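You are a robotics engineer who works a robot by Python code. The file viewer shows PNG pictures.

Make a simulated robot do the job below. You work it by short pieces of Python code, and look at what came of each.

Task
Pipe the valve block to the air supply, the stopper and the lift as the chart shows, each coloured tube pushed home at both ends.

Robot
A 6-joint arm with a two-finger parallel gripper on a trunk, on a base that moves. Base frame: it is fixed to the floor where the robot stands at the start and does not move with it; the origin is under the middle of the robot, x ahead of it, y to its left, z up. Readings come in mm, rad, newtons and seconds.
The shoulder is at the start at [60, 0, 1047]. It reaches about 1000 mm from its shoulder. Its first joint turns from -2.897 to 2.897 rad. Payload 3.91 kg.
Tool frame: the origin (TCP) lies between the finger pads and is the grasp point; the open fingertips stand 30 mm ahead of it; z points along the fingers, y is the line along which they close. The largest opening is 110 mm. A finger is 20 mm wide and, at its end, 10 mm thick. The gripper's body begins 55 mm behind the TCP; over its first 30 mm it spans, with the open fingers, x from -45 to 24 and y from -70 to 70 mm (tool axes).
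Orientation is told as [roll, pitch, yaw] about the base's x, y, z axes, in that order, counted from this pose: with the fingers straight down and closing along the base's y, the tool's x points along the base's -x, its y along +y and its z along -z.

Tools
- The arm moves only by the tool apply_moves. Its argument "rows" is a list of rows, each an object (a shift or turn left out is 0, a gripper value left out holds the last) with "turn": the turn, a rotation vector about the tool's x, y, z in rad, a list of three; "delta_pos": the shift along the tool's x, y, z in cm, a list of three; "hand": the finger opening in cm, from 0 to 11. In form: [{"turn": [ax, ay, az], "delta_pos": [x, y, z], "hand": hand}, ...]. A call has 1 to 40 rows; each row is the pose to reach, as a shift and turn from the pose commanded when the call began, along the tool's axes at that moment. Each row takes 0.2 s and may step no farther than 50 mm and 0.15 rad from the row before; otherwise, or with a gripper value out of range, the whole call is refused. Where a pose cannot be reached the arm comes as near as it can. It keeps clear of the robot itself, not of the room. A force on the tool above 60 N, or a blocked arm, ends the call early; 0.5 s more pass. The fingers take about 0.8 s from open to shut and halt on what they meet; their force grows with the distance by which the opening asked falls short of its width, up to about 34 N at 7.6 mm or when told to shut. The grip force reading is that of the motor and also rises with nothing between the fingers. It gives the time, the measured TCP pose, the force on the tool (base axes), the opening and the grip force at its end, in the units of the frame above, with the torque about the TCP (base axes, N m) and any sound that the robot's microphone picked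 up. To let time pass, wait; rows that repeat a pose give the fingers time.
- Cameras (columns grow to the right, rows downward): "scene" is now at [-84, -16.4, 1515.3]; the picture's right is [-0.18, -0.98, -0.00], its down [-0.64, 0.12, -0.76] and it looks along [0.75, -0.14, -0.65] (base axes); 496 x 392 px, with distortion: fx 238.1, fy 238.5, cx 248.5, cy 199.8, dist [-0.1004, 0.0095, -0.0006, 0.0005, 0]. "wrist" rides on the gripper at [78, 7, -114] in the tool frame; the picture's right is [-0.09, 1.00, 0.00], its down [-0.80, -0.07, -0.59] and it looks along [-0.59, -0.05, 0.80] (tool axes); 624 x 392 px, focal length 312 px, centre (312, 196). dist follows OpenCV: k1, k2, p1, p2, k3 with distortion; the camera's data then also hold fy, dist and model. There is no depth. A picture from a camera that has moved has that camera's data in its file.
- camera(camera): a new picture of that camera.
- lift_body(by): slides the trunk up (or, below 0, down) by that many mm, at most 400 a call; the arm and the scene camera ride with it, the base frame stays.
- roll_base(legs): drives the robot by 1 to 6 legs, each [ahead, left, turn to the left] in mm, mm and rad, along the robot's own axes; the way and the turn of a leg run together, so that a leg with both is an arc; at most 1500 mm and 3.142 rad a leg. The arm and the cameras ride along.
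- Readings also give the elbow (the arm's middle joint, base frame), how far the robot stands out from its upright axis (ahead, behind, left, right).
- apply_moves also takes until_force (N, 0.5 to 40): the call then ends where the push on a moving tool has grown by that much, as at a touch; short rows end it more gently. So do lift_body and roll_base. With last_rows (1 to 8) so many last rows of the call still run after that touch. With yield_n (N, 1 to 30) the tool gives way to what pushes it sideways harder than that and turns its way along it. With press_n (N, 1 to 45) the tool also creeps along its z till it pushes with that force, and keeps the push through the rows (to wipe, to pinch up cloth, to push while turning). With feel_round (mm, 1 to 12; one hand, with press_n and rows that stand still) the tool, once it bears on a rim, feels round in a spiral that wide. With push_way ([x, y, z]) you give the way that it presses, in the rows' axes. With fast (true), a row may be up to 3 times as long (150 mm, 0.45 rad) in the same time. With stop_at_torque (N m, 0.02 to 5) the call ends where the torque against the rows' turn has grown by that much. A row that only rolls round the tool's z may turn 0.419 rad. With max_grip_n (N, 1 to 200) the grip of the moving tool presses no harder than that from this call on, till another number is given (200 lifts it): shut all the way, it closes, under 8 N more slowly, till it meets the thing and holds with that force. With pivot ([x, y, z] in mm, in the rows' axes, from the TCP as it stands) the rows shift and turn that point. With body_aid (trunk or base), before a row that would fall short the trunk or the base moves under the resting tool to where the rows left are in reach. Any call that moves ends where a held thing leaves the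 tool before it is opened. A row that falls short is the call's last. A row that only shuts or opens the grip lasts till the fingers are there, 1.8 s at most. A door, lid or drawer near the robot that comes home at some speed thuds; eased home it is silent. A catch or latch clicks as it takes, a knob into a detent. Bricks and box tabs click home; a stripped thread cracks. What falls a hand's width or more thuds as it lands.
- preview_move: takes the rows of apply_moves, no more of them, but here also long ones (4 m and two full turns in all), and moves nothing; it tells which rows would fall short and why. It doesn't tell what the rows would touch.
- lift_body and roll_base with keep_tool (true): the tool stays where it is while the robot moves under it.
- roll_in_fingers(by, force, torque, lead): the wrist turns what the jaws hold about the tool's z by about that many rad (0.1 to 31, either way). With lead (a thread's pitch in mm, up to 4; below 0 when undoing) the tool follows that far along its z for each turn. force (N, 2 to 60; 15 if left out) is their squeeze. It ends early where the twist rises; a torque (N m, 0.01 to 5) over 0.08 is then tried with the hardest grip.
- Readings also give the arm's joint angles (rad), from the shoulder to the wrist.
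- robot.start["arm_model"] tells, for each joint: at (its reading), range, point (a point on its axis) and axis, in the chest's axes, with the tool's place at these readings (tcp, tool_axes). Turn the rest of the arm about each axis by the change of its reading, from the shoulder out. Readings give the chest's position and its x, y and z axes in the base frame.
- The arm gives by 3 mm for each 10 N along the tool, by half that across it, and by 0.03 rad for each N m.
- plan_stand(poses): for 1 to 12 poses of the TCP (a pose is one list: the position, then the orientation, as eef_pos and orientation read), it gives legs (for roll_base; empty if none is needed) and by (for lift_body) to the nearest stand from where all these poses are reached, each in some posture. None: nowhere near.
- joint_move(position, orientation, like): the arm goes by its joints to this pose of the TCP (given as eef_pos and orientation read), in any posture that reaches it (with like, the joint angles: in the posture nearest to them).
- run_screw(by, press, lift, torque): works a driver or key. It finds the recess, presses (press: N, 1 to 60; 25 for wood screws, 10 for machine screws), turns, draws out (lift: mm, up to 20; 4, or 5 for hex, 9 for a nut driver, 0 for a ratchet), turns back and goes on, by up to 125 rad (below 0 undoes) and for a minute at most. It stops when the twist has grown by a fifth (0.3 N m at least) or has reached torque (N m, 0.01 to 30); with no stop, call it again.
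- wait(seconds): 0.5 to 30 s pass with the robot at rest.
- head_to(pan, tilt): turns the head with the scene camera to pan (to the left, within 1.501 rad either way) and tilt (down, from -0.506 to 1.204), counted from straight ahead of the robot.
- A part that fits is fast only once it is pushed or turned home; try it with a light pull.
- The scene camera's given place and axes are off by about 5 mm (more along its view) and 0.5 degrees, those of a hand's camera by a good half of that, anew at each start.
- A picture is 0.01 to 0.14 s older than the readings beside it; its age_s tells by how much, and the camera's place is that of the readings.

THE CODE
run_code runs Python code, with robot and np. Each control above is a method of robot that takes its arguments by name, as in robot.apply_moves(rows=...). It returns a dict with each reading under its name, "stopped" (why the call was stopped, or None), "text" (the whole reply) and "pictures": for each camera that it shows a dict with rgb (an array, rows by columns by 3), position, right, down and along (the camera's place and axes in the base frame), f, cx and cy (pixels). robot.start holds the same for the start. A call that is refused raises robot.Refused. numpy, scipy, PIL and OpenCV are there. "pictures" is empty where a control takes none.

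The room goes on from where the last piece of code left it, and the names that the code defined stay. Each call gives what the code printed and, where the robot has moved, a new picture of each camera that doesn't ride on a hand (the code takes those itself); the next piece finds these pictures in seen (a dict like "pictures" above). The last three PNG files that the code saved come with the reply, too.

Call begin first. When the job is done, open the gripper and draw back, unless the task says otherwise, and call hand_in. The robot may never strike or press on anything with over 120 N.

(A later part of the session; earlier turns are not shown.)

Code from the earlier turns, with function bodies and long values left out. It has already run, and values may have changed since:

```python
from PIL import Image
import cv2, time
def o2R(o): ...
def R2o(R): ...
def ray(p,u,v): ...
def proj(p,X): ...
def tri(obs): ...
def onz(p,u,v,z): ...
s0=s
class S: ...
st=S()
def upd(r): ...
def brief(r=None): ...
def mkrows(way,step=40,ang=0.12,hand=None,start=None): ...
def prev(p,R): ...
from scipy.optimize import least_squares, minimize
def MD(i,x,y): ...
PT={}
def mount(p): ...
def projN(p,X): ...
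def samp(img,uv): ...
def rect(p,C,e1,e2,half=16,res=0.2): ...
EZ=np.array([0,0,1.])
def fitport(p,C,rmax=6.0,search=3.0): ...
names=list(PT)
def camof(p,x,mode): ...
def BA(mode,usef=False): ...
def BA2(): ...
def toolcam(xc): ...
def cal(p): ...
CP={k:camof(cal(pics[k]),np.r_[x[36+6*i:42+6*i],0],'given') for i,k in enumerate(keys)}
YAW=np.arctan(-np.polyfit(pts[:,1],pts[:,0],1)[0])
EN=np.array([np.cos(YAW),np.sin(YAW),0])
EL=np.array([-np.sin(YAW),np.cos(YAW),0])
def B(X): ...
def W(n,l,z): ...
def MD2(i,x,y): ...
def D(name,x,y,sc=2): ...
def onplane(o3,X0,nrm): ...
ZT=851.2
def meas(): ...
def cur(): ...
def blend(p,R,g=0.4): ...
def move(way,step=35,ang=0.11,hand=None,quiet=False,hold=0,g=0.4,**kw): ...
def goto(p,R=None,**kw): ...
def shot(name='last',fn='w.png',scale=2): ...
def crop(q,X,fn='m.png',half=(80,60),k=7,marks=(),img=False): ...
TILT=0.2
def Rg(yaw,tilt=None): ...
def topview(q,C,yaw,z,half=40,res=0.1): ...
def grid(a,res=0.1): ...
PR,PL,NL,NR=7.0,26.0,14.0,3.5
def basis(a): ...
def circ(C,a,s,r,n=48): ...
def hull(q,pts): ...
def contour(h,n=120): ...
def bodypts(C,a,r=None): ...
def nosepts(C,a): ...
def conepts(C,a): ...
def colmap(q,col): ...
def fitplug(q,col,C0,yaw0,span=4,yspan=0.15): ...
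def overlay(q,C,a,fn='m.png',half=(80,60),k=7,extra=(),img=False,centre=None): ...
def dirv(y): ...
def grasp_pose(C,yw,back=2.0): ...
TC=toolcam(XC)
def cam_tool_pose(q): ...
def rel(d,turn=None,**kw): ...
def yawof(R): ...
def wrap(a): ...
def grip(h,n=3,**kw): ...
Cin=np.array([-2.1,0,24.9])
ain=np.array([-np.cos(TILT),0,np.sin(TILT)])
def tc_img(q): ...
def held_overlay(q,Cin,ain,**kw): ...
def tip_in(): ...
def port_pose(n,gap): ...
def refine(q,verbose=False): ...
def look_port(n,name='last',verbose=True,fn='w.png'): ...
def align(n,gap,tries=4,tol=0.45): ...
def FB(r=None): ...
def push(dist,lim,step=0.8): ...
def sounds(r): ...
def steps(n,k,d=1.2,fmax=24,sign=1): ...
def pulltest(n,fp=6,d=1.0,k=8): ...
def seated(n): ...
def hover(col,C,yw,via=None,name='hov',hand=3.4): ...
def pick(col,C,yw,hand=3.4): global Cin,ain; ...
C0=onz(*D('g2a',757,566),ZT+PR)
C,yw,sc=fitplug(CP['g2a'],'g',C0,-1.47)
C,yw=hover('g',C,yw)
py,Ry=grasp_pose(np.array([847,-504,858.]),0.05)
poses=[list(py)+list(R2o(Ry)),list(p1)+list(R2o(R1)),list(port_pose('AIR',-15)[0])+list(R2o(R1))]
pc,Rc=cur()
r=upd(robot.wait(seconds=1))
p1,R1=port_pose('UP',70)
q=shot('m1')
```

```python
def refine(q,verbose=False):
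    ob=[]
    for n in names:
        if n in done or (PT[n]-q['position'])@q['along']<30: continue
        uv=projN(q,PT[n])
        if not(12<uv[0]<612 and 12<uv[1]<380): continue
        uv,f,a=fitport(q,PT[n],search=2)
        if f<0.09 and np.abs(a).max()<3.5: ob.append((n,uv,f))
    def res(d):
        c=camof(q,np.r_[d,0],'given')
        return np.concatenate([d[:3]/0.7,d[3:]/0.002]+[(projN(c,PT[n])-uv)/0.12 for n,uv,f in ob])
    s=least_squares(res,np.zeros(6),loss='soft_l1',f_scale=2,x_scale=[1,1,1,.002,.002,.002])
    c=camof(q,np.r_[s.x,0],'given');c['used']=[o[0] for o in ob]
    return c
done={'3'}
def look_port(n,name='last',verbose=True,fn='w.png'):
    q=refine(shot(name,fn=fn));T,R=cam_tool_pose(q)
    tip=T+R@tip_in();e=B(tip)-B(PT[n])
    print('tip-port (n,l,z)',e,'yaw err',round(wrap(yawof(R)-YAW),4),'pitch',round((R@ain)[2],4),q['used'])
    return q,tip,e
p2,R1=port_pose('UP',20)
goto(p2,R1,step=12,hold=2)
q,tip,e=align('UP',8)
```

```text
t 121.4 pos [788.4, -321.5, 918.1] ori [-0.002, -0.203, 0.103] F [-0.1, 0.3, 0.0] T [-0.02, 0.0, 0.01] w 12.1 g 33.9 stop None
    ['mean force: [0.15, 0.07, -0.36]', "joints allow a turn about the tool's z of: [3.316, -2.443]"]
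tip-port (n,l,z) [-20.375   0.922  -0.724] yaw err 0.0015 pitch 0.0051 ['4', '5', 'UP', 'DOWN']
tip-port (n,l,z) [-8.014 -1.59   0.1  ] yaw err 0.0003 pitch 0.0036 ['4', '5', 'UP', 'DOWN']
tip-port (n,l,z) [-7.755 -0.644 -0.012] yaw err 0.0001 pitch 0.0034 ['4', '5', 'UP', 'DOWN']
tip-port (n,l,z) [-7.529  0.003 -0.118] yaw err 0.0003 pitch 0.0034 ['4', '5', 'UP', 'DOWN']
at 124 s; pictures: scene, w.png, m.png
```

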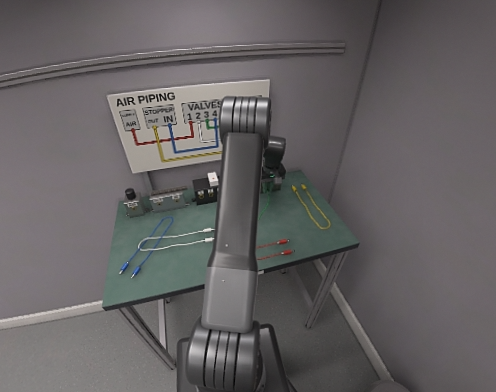

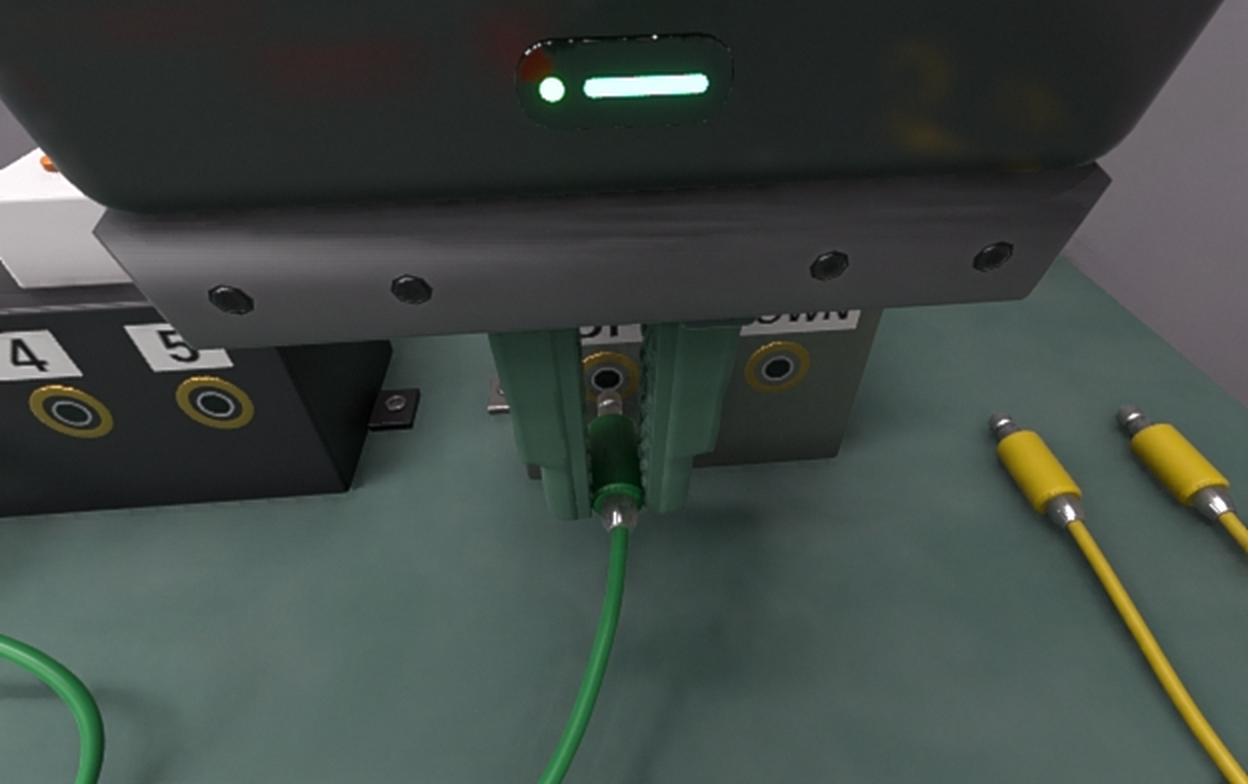

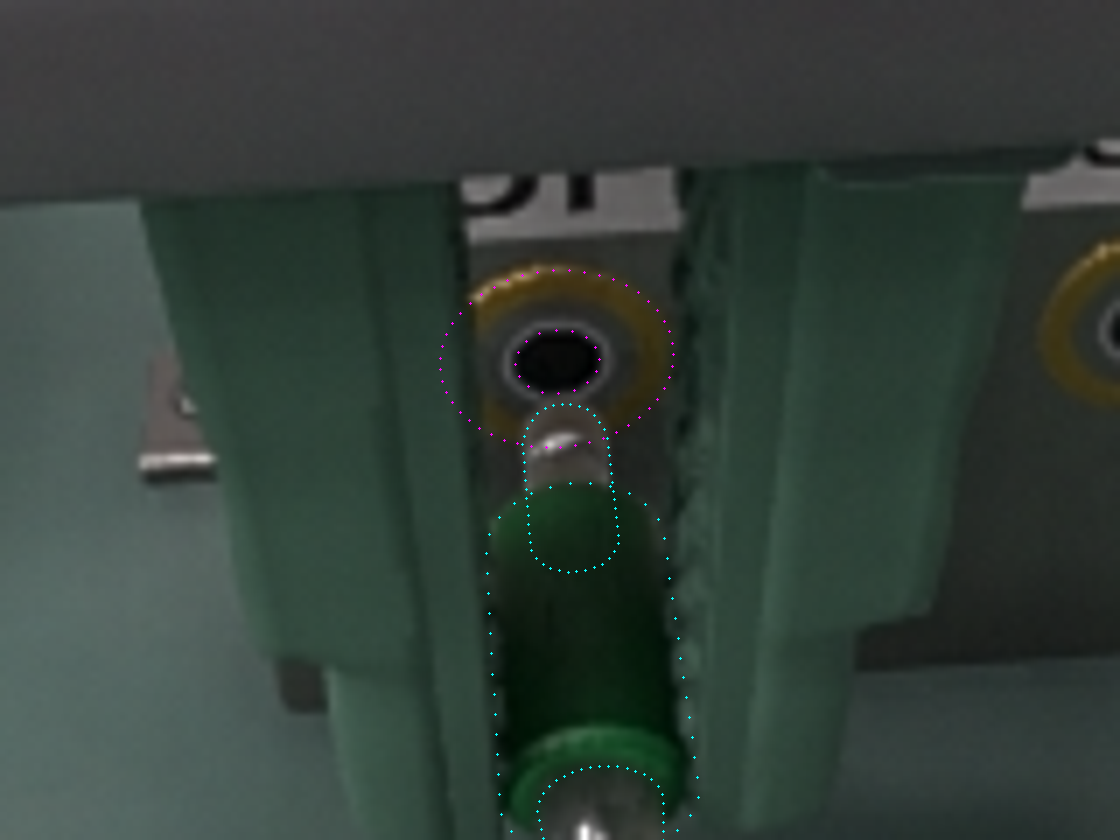

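```python
def onestep(n,dv):
    p,R=cur();r=upd(robot.apply_moves(rows=mkrows([(p+dv,R)],2.5)+mkrows([(p+dv,R)],99)*3,**({'until_force':35})));st.cmd=(p+dv,R)
    q=refine(shot(fn=None));T,Rr=cam_tool_pose(q);e=B(T+Rr@tip_in())-B(PT[n]);F=FB()
    print(' ',np.round(e,2),'F',np.round(F,1),sounds(r))
    return e,F,r
def insert(n,gap):
    snap=False
    e,F,r=onestep(n,(gap-2.5)*EN)
    for i in range(24):
        lat=np.zeros(3)
        if e[0]<-0.5: lat=-0.5*(e[1]*EL+e[2]*EZ)
        else:
            if abs(F[1])>1.5: lat+=np.clip(0.2*F[1],-.8,.8)*EL
            if abs(F[2])>1.5: lat+=np.clip(0.2*F[2],-.8,.8)*EZ
        e,F,r=onestep(n,(1.2 if e[0]<2 else 2.0)*EN+lat)
        snap|='snap' in r['text']
        if r['stopped'] or (F[0]<-9 and e[0]<3) or np.hypot(F[1],F[2])>10: print('ABORT');return False
        if F[0]<-21: break
    print('snap',snap,'depth',e[0])
    return snap and e[0]>12
def finish(n):
    F=FB();e,F,r=onestep(n,max(F[0]*0.3,-8)*EN);d0=e[0]
    for i in range(10):
        e,F,r=onestep(n,-(2.0 if F[0]<-4 else 1.2)*EN)
        if F[0]>5.5: break
    ok=F[0]>5.5 and d0-e[0]<0.8;print('pull',F[0],'gave',d0-e[0],'ok',ok)
    for i in range(4):
        e,F,r=onestep(n,(2.5 if i==0 else 1.0)*EN)
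        if F[0]<-1.5: break
    return ok
def release(n):
    r=upd(robot.apply_moves(rows=[{'hand':h} for h in (0.6,1.0,1.4,1.8,2.2,2.6,2.6,2.6)]));brief()
    st.cmd=meas();done.add(n)
    q=refine(shot('s0_'+n,fn=None))
    pc,Rc=cur()
    move([(pc+[0,0,20]-5*EN,None),(pc+[0,0,50]-35*EN,None)],step=10,hold=1)
    q2=refine(shot('s1_'+n))
    A=overlay(q,seated(n),EN,fn=None,img=True,half=(45,55));Bm=overlay(q2,seated(n),EN,fn=None,img=True,half=(45,55))
    Image.fromarray(np.hstack([A,Bm])).save('m.png')
ok=insert('UP',-e[0])
if ok: ok=finish('UP')
if ok: release('UP')
else: shot()
```

```text
[-4.03  0.03  0.05] F [ 0.1 -0.  -0.2] []
  [-2.27  0.21  0.07] F [ 0.1  0.1 -0.2] []
  [-0.54 -0.04  0.07] F [0.1 0.  0.4] []
  [-0.03  0.02  0.36] F [-2.  0.  0.] []
  [ 1.76 -0.03  1.  ] F [-2.3 -0.5  1.1] []
  [ 2.27 -0.03  0.98] F [-3.3  0.1  2.5] []
  [ 4.79 -0.07  0.97] F [-3.6  0.2  2.8] []
  [ 5.6  -0.06  1.  ] F [-3.9  0.2  1.4] []
  [ 6.58 -0.02  1.06] F [-7.  -1.   2.3] []
  [ 7.48 -0.05  1.07] F [-10.   -0.3   2.4] []
  [10.12 -0.03  1.2 ] F [-9.8 -0.5  0.4] []
  [12.09 -0.08  1.15] F [-9.   0.2  0.4] ['heard: snap']
  [12.11 -0.06  1.18] F [-13.9   0.   -0. ] []
  [12.2  -0.07  1.13] F [-19.2  -0.2   2. ] []
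  [12.31 -0.13  1.04] F [-21.1  -0.2   0.2] []
snap True depth 12.305653445514162
  [12.17 -0.07  1.21] F [-8.9 -2.2 -0.4] []
  [12.06 -0.03  1.29] F [-3.2 -1.1 -1. ] []
  [12.05 -0.03  1.26] F [-0.4 -1.5 -2.1] []
  [12.06 -0.06  1.25] F [ 2.5 -0.6 -3.2] []
  [12.01 -0.06  1.27] F [ 6.1 -0.6 -3.5] []
pull 6.135911975640573 gave 0.16518281188097994 ok True
  [11.98 -0.06  1.3 ] F [ 0.4 -1.2 -3. ] []
  [11.96 -0.05  1.31] F [-3.  -0.4 -2. ] []
t 149.6 pos [823.9, -319.4, 922.0] ori [-0.001, -0.198, 0.102] F [-0.8, 0.3, 1.0] T [0.01, -0.01, 0.0] w 26.2 g 0.2 stop None
    ['mean force: [-0.92, -0.24, -0.45]', "joints allow a turn about the tool's z of: [3.316, -2.443]"]
t 151.9 pos [787.8, -322.8, 970.6] ori [-0.001, -0.198, 0.102] F [0.8, 0.5, -0.1] T [-0.01, 0.03, 0.01] w 26.2 g 0.0 stop None
    ["joints allow a turn about the tool's z of: [3.316, -2.443]"]
at 152 s; pictures: scene, w.png, m.png
```

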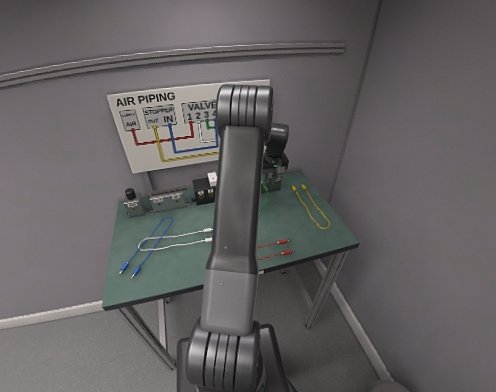

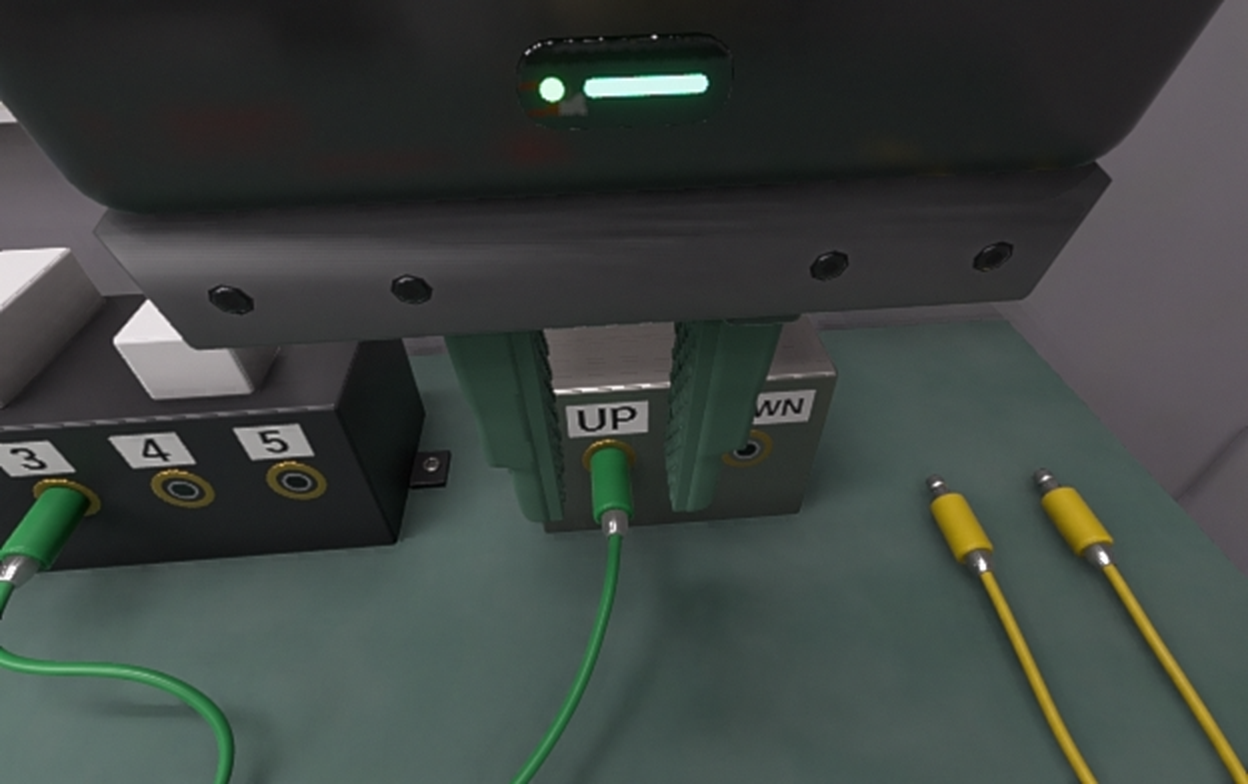

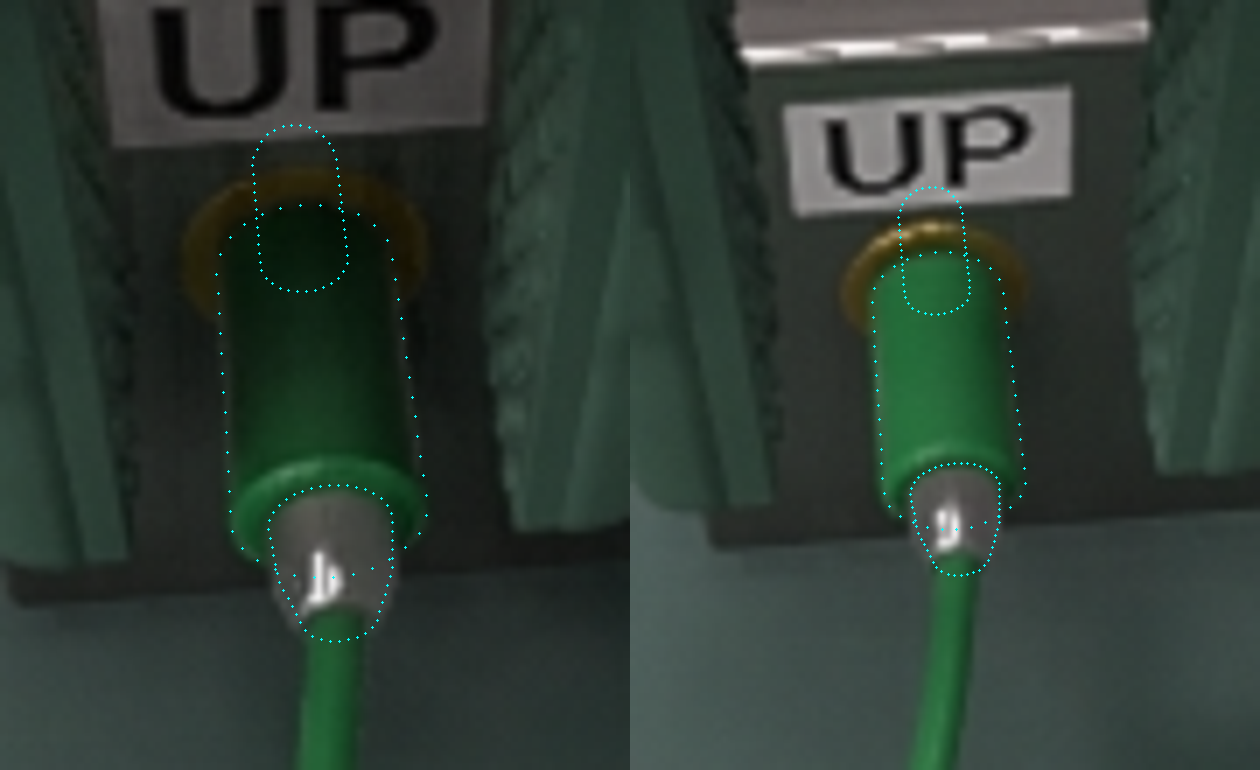

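```python
def align(n,gap,tries=4,tol=0.5,zo=0.9):
    for i in range(tries):
        q,tip,e=look_port(n,verbose=(i==0));e2=e-[0,0,zo]
        if abs(e2[1])<tol and abs(e2[2])<tol and abs(e2[0]+gap)<1.6: break
        if i==tries-1: break
        k=0.75
        rel((-gap-e2[0])*EN*(1 if abs(e2[0]+gap)>1.6 else 0)-k*e2[1]*EL-k*e2[2]*EZ,step=6,hold=2,quiet=True)
    held_overlay(q,Cin,ain,centre=tip,extra=[circ(PT[n],EN,0,10),circ(PT[n],EN,0,3.6,16)])
    return q,tip,e
def insert(n,gap,zo=0.9):
    snap=False
    e,F,r=onestep(n,(gap-3)*EN)
    for i in range(24):
        lat=np.zeros(3)
        if e[0]<-1: lat=-0.4*(e[1]*EL+(e[2]-zo)*EZ)
        else:
            if abs(F[1])>1.5: lat+=np.clip(0.2*F[1],-.8,.8)*EL
            if abs(F[2])>1.5: lat+=np.clip(0.2*F[2],-.8,.8)*EZ
        e,F,r=onestep(n,(1.3 if e[0]<2 else 2.0)*EN+lat)
        snap|='snap' in r['text']
        if r['stopped'] or (F[0]<-9 and e[0]<3) or np.hypot(F[1],F[2])>10: print('ABORT');return False
        if F[0]<-20: break
    print('snap',snap,'depth',e[0])
    return snap and e[0]>11
goto([620,-130,1100],Rg(YAW,0.05),hand=3.4,hold=2)
q=shot('o1',fn='w2.png')
C=np.array([657,-56,858.2]);
C,yw=hover('w',C,-np.pi/2+0.05)
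```

```text
t 154.2 pos [617.1, -129.0, 1101.1] ori [-0.005, -0.055, 0.098] F [-0.6, -0.3, -0.3] T [0.01, -0.02, 0.02] w 34.0 g 0.1 stop None
    ['mean force: [-1.04, 0.34, 0.25]', "joints allow a turn about the tool's z of: [2.967, -2.793]"]
hover fit [659.517 -56.419 858.2  ] -1.55 0.326 [-0.281, 0.738, 0.0, 1.637, -0.26, 0.827, 1.986]
at 158 s; pictures: scene, w2.png, w.png, m.png
```

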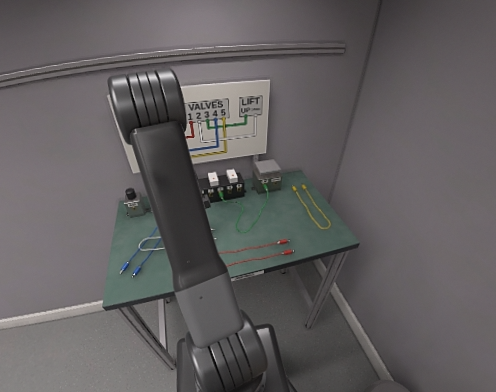

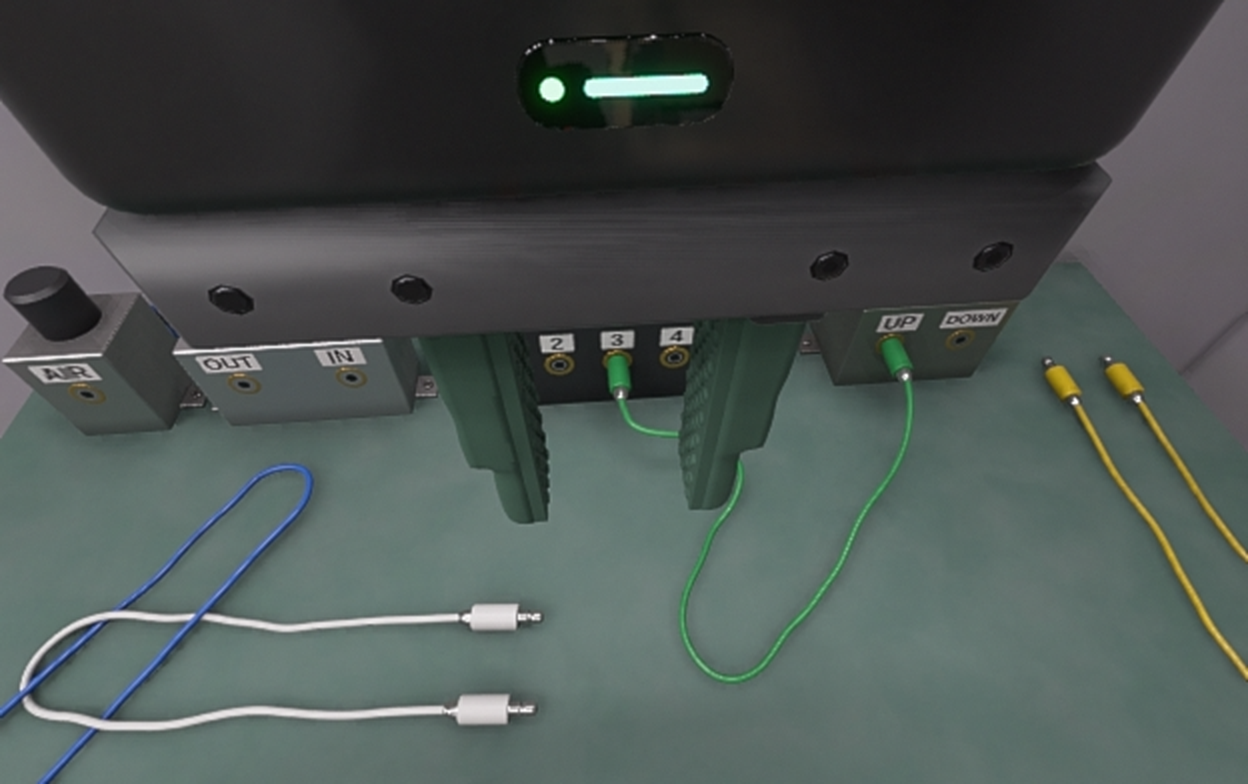

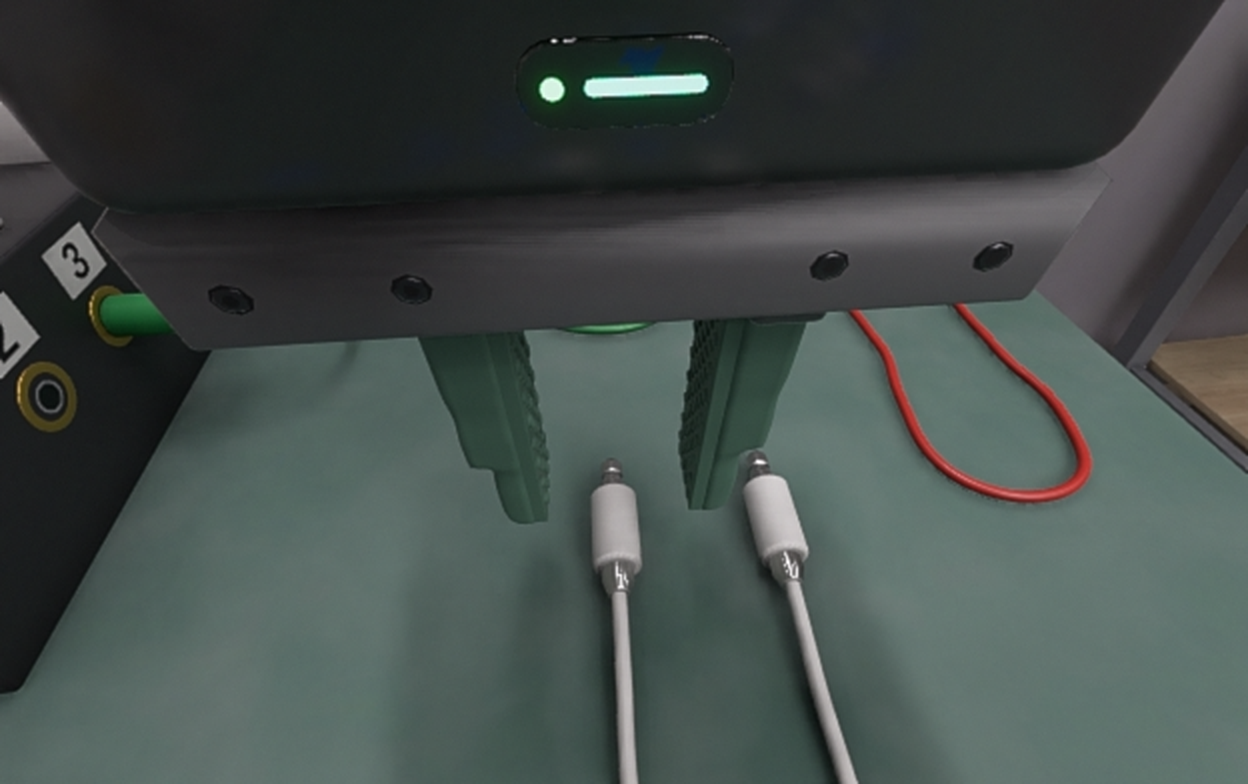

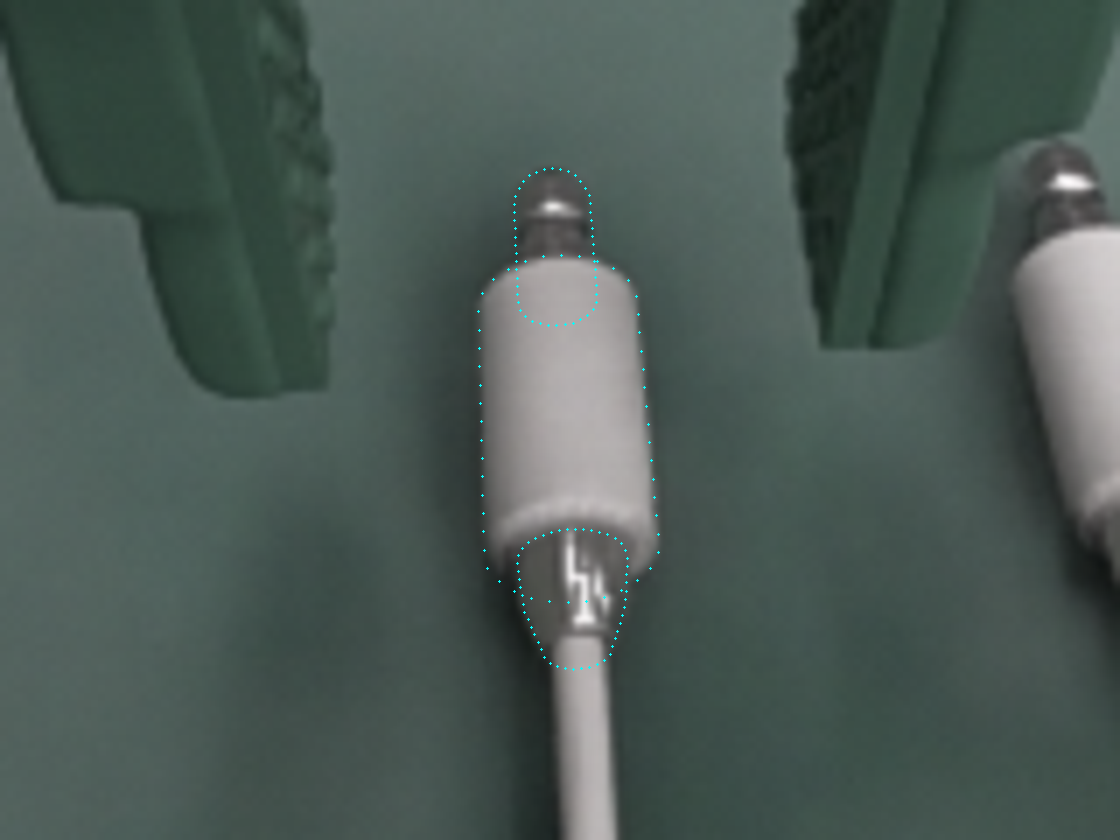

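```python
pick('w',C,yw)
Image.open('m.png').save('m2.png')
def carry(n,via=None,step=22):
    p1,R1=port_pose(n,60)
    pc,Rc=cur()
    way=[(np.array([pc[0],pc[1],950.]),None)]+(via or [])+[(p1+[0,0,32],R1)]
    for w in way:
        r=move([w],step=step,ang=0.11,quiet=True)
        assert not r['stopped'] and 'out of reach' not in r['text'] and r['width']>10
        print(r['eef_pos'],FB(),sounds(r))
    p2,_=port_pose(n,18)
    move([(p1+[0,0,8]+15*EN,R1),(p2,R1)],step=12,hold=2)
carry('2')
q,tip,e=align('2',8)
```

```text
t 161.5 pos [657.3, -47.4, 881.9] ori [0.0, -0.199, -1.546] F [-0.1, 0.4, 2.1] T [0.02, -0.03, -0.03] w 34.0 g 0.1 stop stopped in row 11: the force on the tool changed by as much as was asked; the commanded pose now lies on the row's line, as far along as the tool got
    ["joints allow a turn about the tool's z of: [0.873, -5.061]", "stopped in row 11: the force on the tool changed by as much as was asked; the commanded pose now lies on the row's line, as far along as the tool got"]
  in tool [-3.242  0.272 25.715] yaw -1.545 -1.547 Tz 882.8 882.9
t 165.3 pos [659.3, -48.9, 882.6] ori [-0.002, -0.2, -1.548] F [0.2, 0.1, -0.3] T [0.06, 0.03, 0.02] w 12.1 g 34.5 stop None
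    ['mean force: [-0.03, -0.03, 0.07]', "joints allow a turn about the tool's z of: [0.873, -5.061]"]
t 167.0 pos [657.9, -47.7, 906.9] ori [-0.002, -0.2, -1.548] F [0.0, 0.2, -0.7] T [0.01, -0.01, 0.01] w 12.1 g 34.5 stop None
    ['mean force: [-0.43, -0.03, 0.06]', "joints allow a turn about the tool's z of: [0.873, -4.887]"]
Cin [-3.637  0.    26.4  ]
[657.0, -48.3, 948.0] [ 0.367 -0.339 -0.3  ] []
[725.1, -95.5, 950.0] [-0.148  0.518 -1.7  ] []
t 173.7 pos [768.7, -89.7, 919.3] ori [0.002, -0.206, 0.098] F [-0.5, 0.0, -0.2] T [0.0, -0.01, 0.01] w 12.2 g 34.3 stop None
    ['mean force: [0.28, 0.47, -0.21]', "joints allow a turn about the tool's z of: [2.967, -2.967]"]
tip-port (n,l,z) [-16.719  -0.293   0.4  ] yaw err -0.0037 pitch 0.0082 ['1', '2', '4', '5', 'IN']
tip-port (n,l,z) [-8.679  0.385  0.893] yaw err -0.0034 pitch 0.006 ['1', '2', '4', '5', 'IN']
at 175 s; pictures: scene, m2.png, w.png, m.png
```

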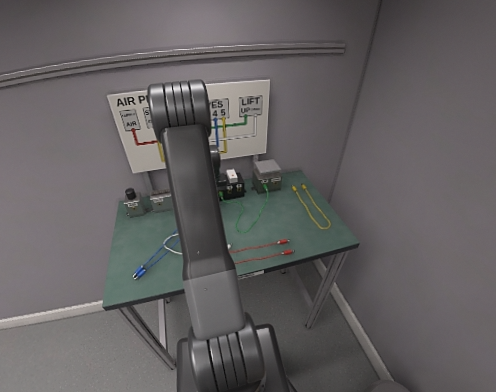

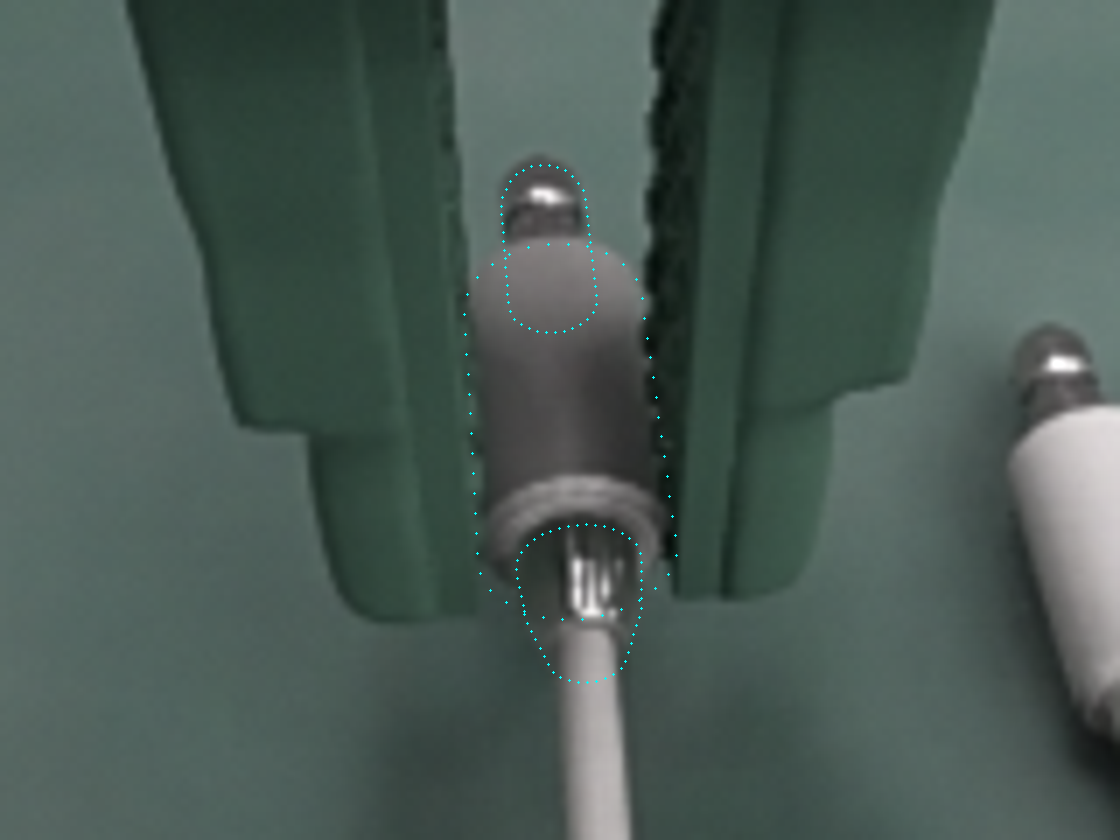

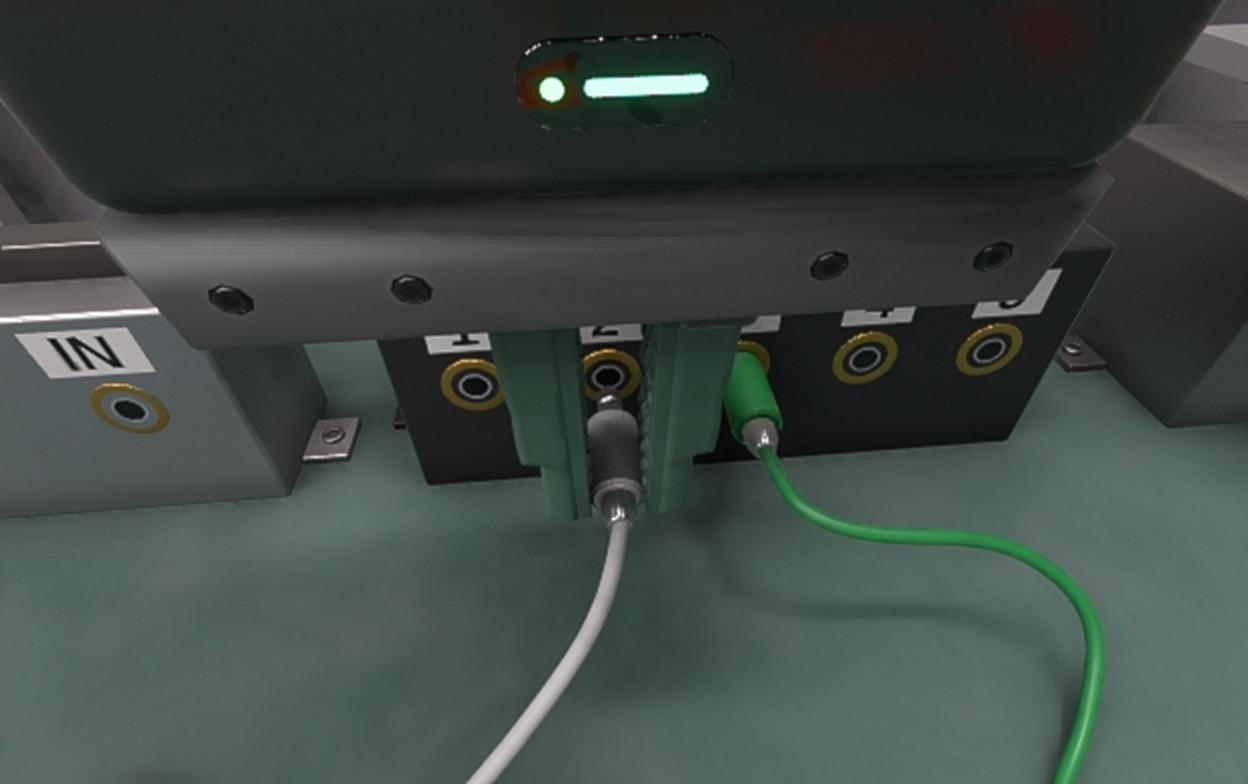

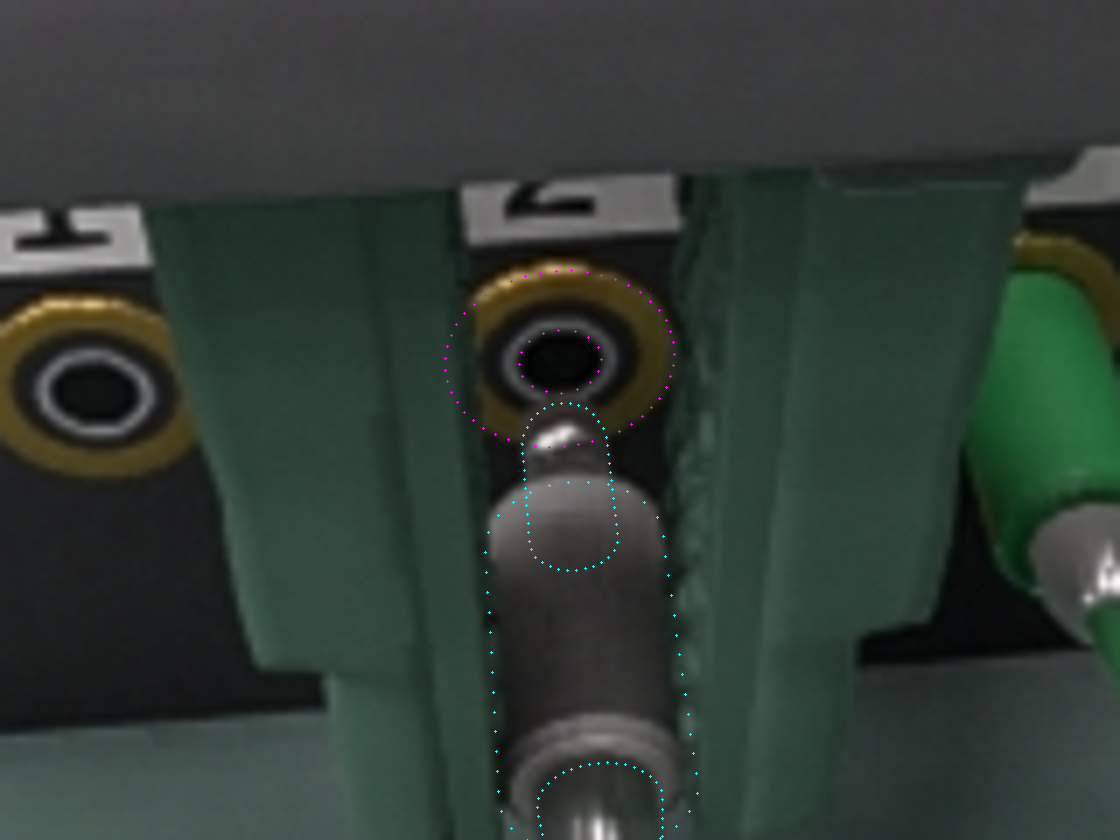

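```python
ok=insert('2',-e[0],zo=0.6)
if ok: ok=finish('2')
if ok:
    release('2')
    goto([590,70,1060],Rg(YAW,0.0),hand=11,hold=2)
    q=shot('o2',fn='w2.png')
else: shot()
```

```text
[-2.35 -0.42  0.62] F [ 0.2  0.4 -0.2] []
  [-1.46 -0.38  0.76] F [ 0.1  0.2 -0.4] []
  [0.05 0.26 0.68] F [-0.8 -0.8  1. ] []
  [1.06 0.23 0.76] F [-1.8 -0.1 -0.2] []
  [2.04 0.15 0.76] F [-3.4  0.3 -0.3] []
  [4.85 0.08 0.83] F [-2.6  0.9 -0.6] []
  [5.58 0.1  0.8 ] F [-4.6  0.9 -0.5] []
  [6.7  0.11 0.8 ] F [-7.8 -0.3  0.4] []
  [7.52 0.07 0.8 ] F [-10.4  -0.1   1. ] []
  [8.17 0.08 0.81] F [-12.2  -1.2   1. ] []
  [11.97  0.02  0.88] F [-9.9 -1.4  0.8] ['heard: snap']
  [12.01  0.02  0.86] F [-14.    0.3   3.2] []
  [12.09 -0.02  0.84] F [-17.9  -0.1   1.8] []
  [12.14 -0.06  0.82] F [-22.    0.9   1.5] []
snap True depth 12.144445369766098
  [12.1  -0.07  0.89] F [-8.7  1.6 -1.5] []
  [12.05 -0.11  0.95] F [-3.1  0.2 -2.1] []
  [12.   -0.11  0.97] F [ 0.9  1.3 -3.6] []
  [11.96 -0.11  0.99] F [ 3.4  2.1 -4.5] []
  [11.89 -0.11  1.04] F [ 8.4  0.4 -5.6] []
pull 8.363215346095265 gave 0.2099713460229502 ok True
  [11.88 -0.06  1.01] F [ 0.7 -1.  -1.5] []
  [11.89 -0.08  0.97] F [-2.1 -2.5 -2. ] []
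t 200.6 pos [796.3, -86.3, 919.0] ori [-0.005, -0.199, 0.093] F [-0.3, 0.5, -0.2] T [-0.03, 0.02, -0.01] w 25.5 g 0.1 stop None
    ['mean force: [0.07, -0.41, -0.07]', "joints allow a turn about the tool's z of: [2.967, -2.967]"]
t 202.6 pos [762.8, -89.5, 971.3] ori [-0.001, -0.206, 0.098] F [0.1, 0.9, 0.5] T [-0.02, 0.0, -0.01] w 25.5 g 0.1 stop None
    ["joints allow a turn about the tool's z of: [2.967, -2.967]"]
t 205.4 pos [590.0, 69.0, 1061.7] ori [0.001, -0.002, 0.113] F [0.0, -0.1, -0.7] T [-0.01, -0.02, 0.04] w 109.9 g 0.1 stop None
    ['mean force: [-0.16, 0.14, 0.24]', "joints allow a turn about the tool's z of: [2.618, -3.316]"]
at 205 s; pictures: scene, w.png, m.png, w2.png
```

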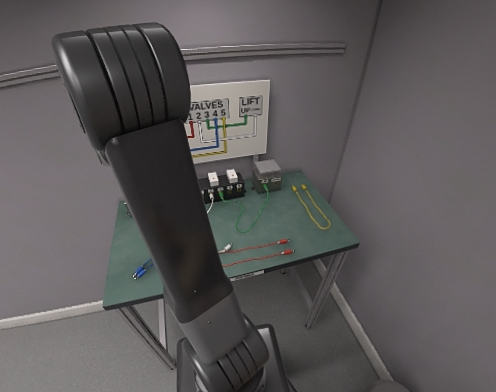

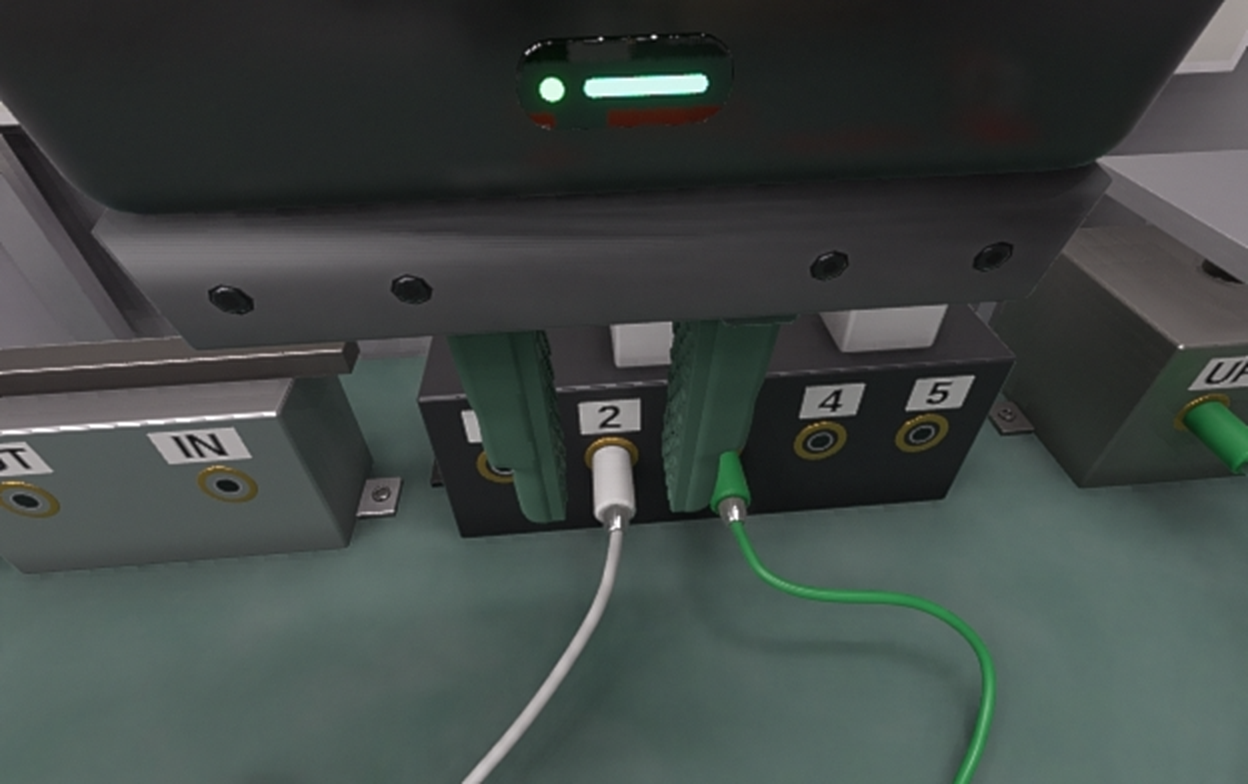

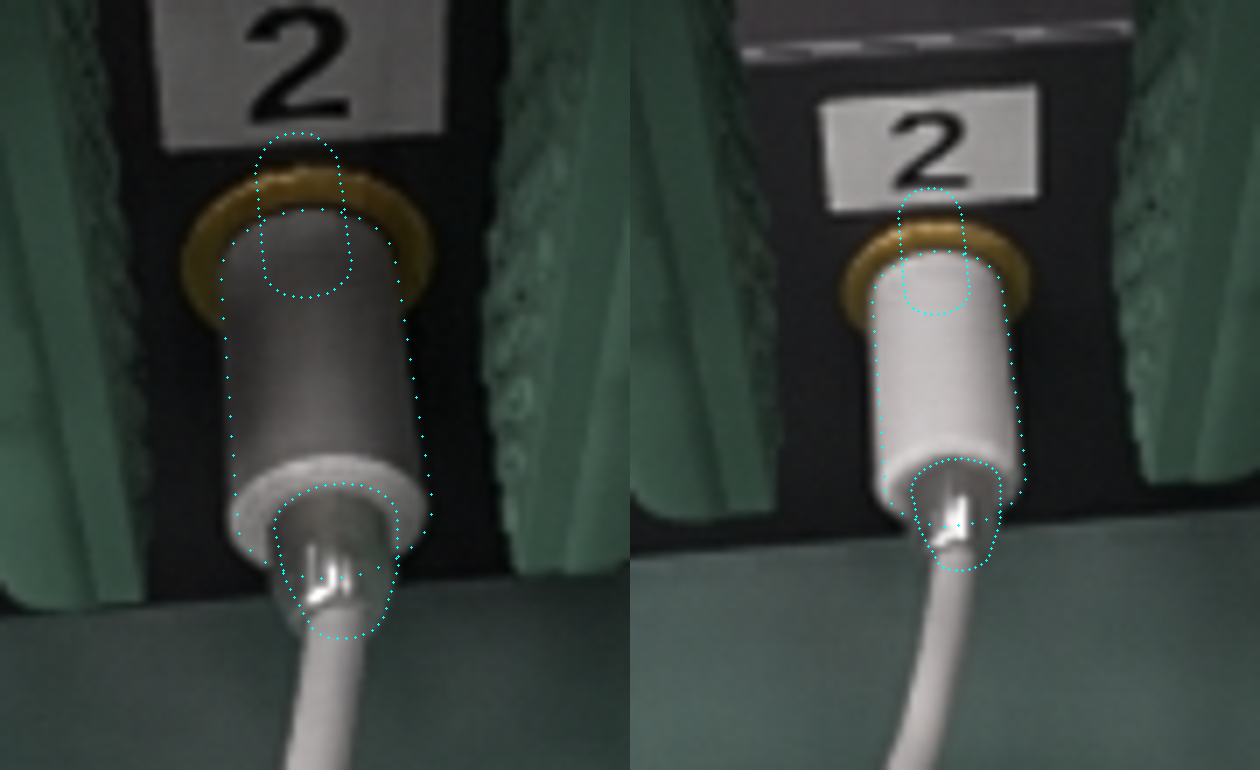

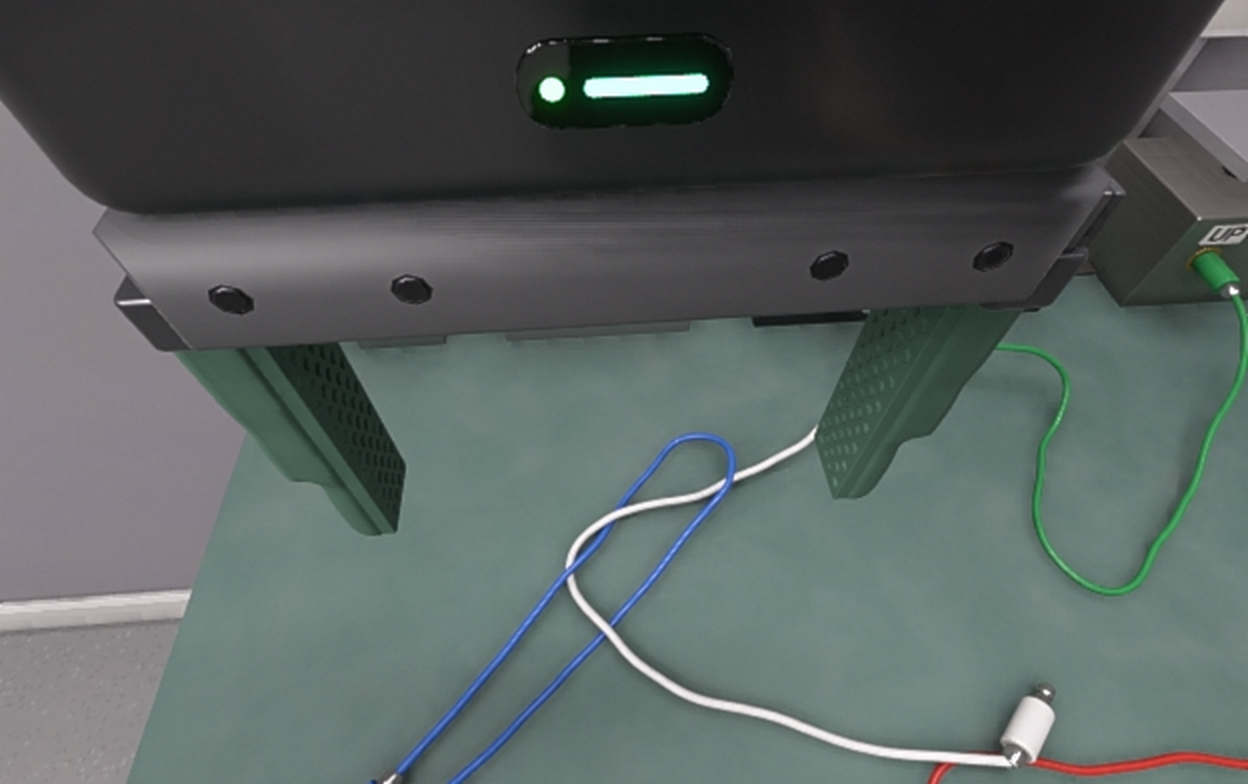

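```python
goto([500,40,1080],Rg(YAW,0.0),hold=2)
q=shot('o3',fn='w2.png')
def mapview(q,c=(650,0),half=(330,230),res=0.5,z=None,fn='m.png'):
    gy=np.arange(half[0],-half[0],-res);gx=np.arange(half[1],-half[1],-res)
    X=np.zeros((len(gx),len(gy),3));X[...,0]=c[0]+gx[:,None];X[...,1]=c[1]+gy[None,:];X[...,2]=ZT+2 if z is None else z
    uv=projN(q,X).astype(np.float32)-0.5
    A=cv2.remap(q['rgb'],uv[...,0],uv[...,1],cv2.INTER_CUBIC)
    for xx in range(int(np.ceil((c[0]-half[1])/50))*50,int(c[0]+half[1]),50):
        r_=int((c[0]+half[1]-xx)/res)
        if r_<A.shape[0]: A[r_,::6]=255;cv2.putText(A,str(xx),(2,r_-2),0,0.4,(255,255,0))
    for yy in range(int(np.ceil((c[1]-half[0])/50))*50,int(c[1]+half[0]),50):
        c_=int((c[1]+half[0]-yy)/res)
        if c_<A.shape[1]: A[::6,c_]=255;cv2.putText(A,str(yy),(c_+2,12),0,0.4,(255,255,0))
    if fn: Image.fromarray(A).save(fn)
    return A
mapview(q,(610,0),(330,200))
goto([640,100,935],Rg(YAW,0.05),hold=2)
q=shot('o4')
```

```text
t 206.6 pos [499.7, 37.0, 1082.0] ori [0.001, -0.003, 0.104] F [-0.5, 0.3, 0.6] T [0.01, 0.0, -0.01] w 109.9 g 0.1 stop None
    ['mean force: [-0.52, -0.42, -0.11]', "joints allow a turn about the tool's z of: [2.443, -3.316]"]
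t 208.6 pos [640.4, 100.8, 935.4] ori [0.0, -0.046, 0.102] F [0.9, -0.3, 0.2] T [-0.01, -0.05, 0.01] w 109.9 g 0.1 stop None
    ['mean force: [0.15, 0.28, -0.57]', "joints allow a turn about the tool's z of: [2.443, -3.316]"]
at 209 s; pictures: scene, w2.png, m.png, w.png
```

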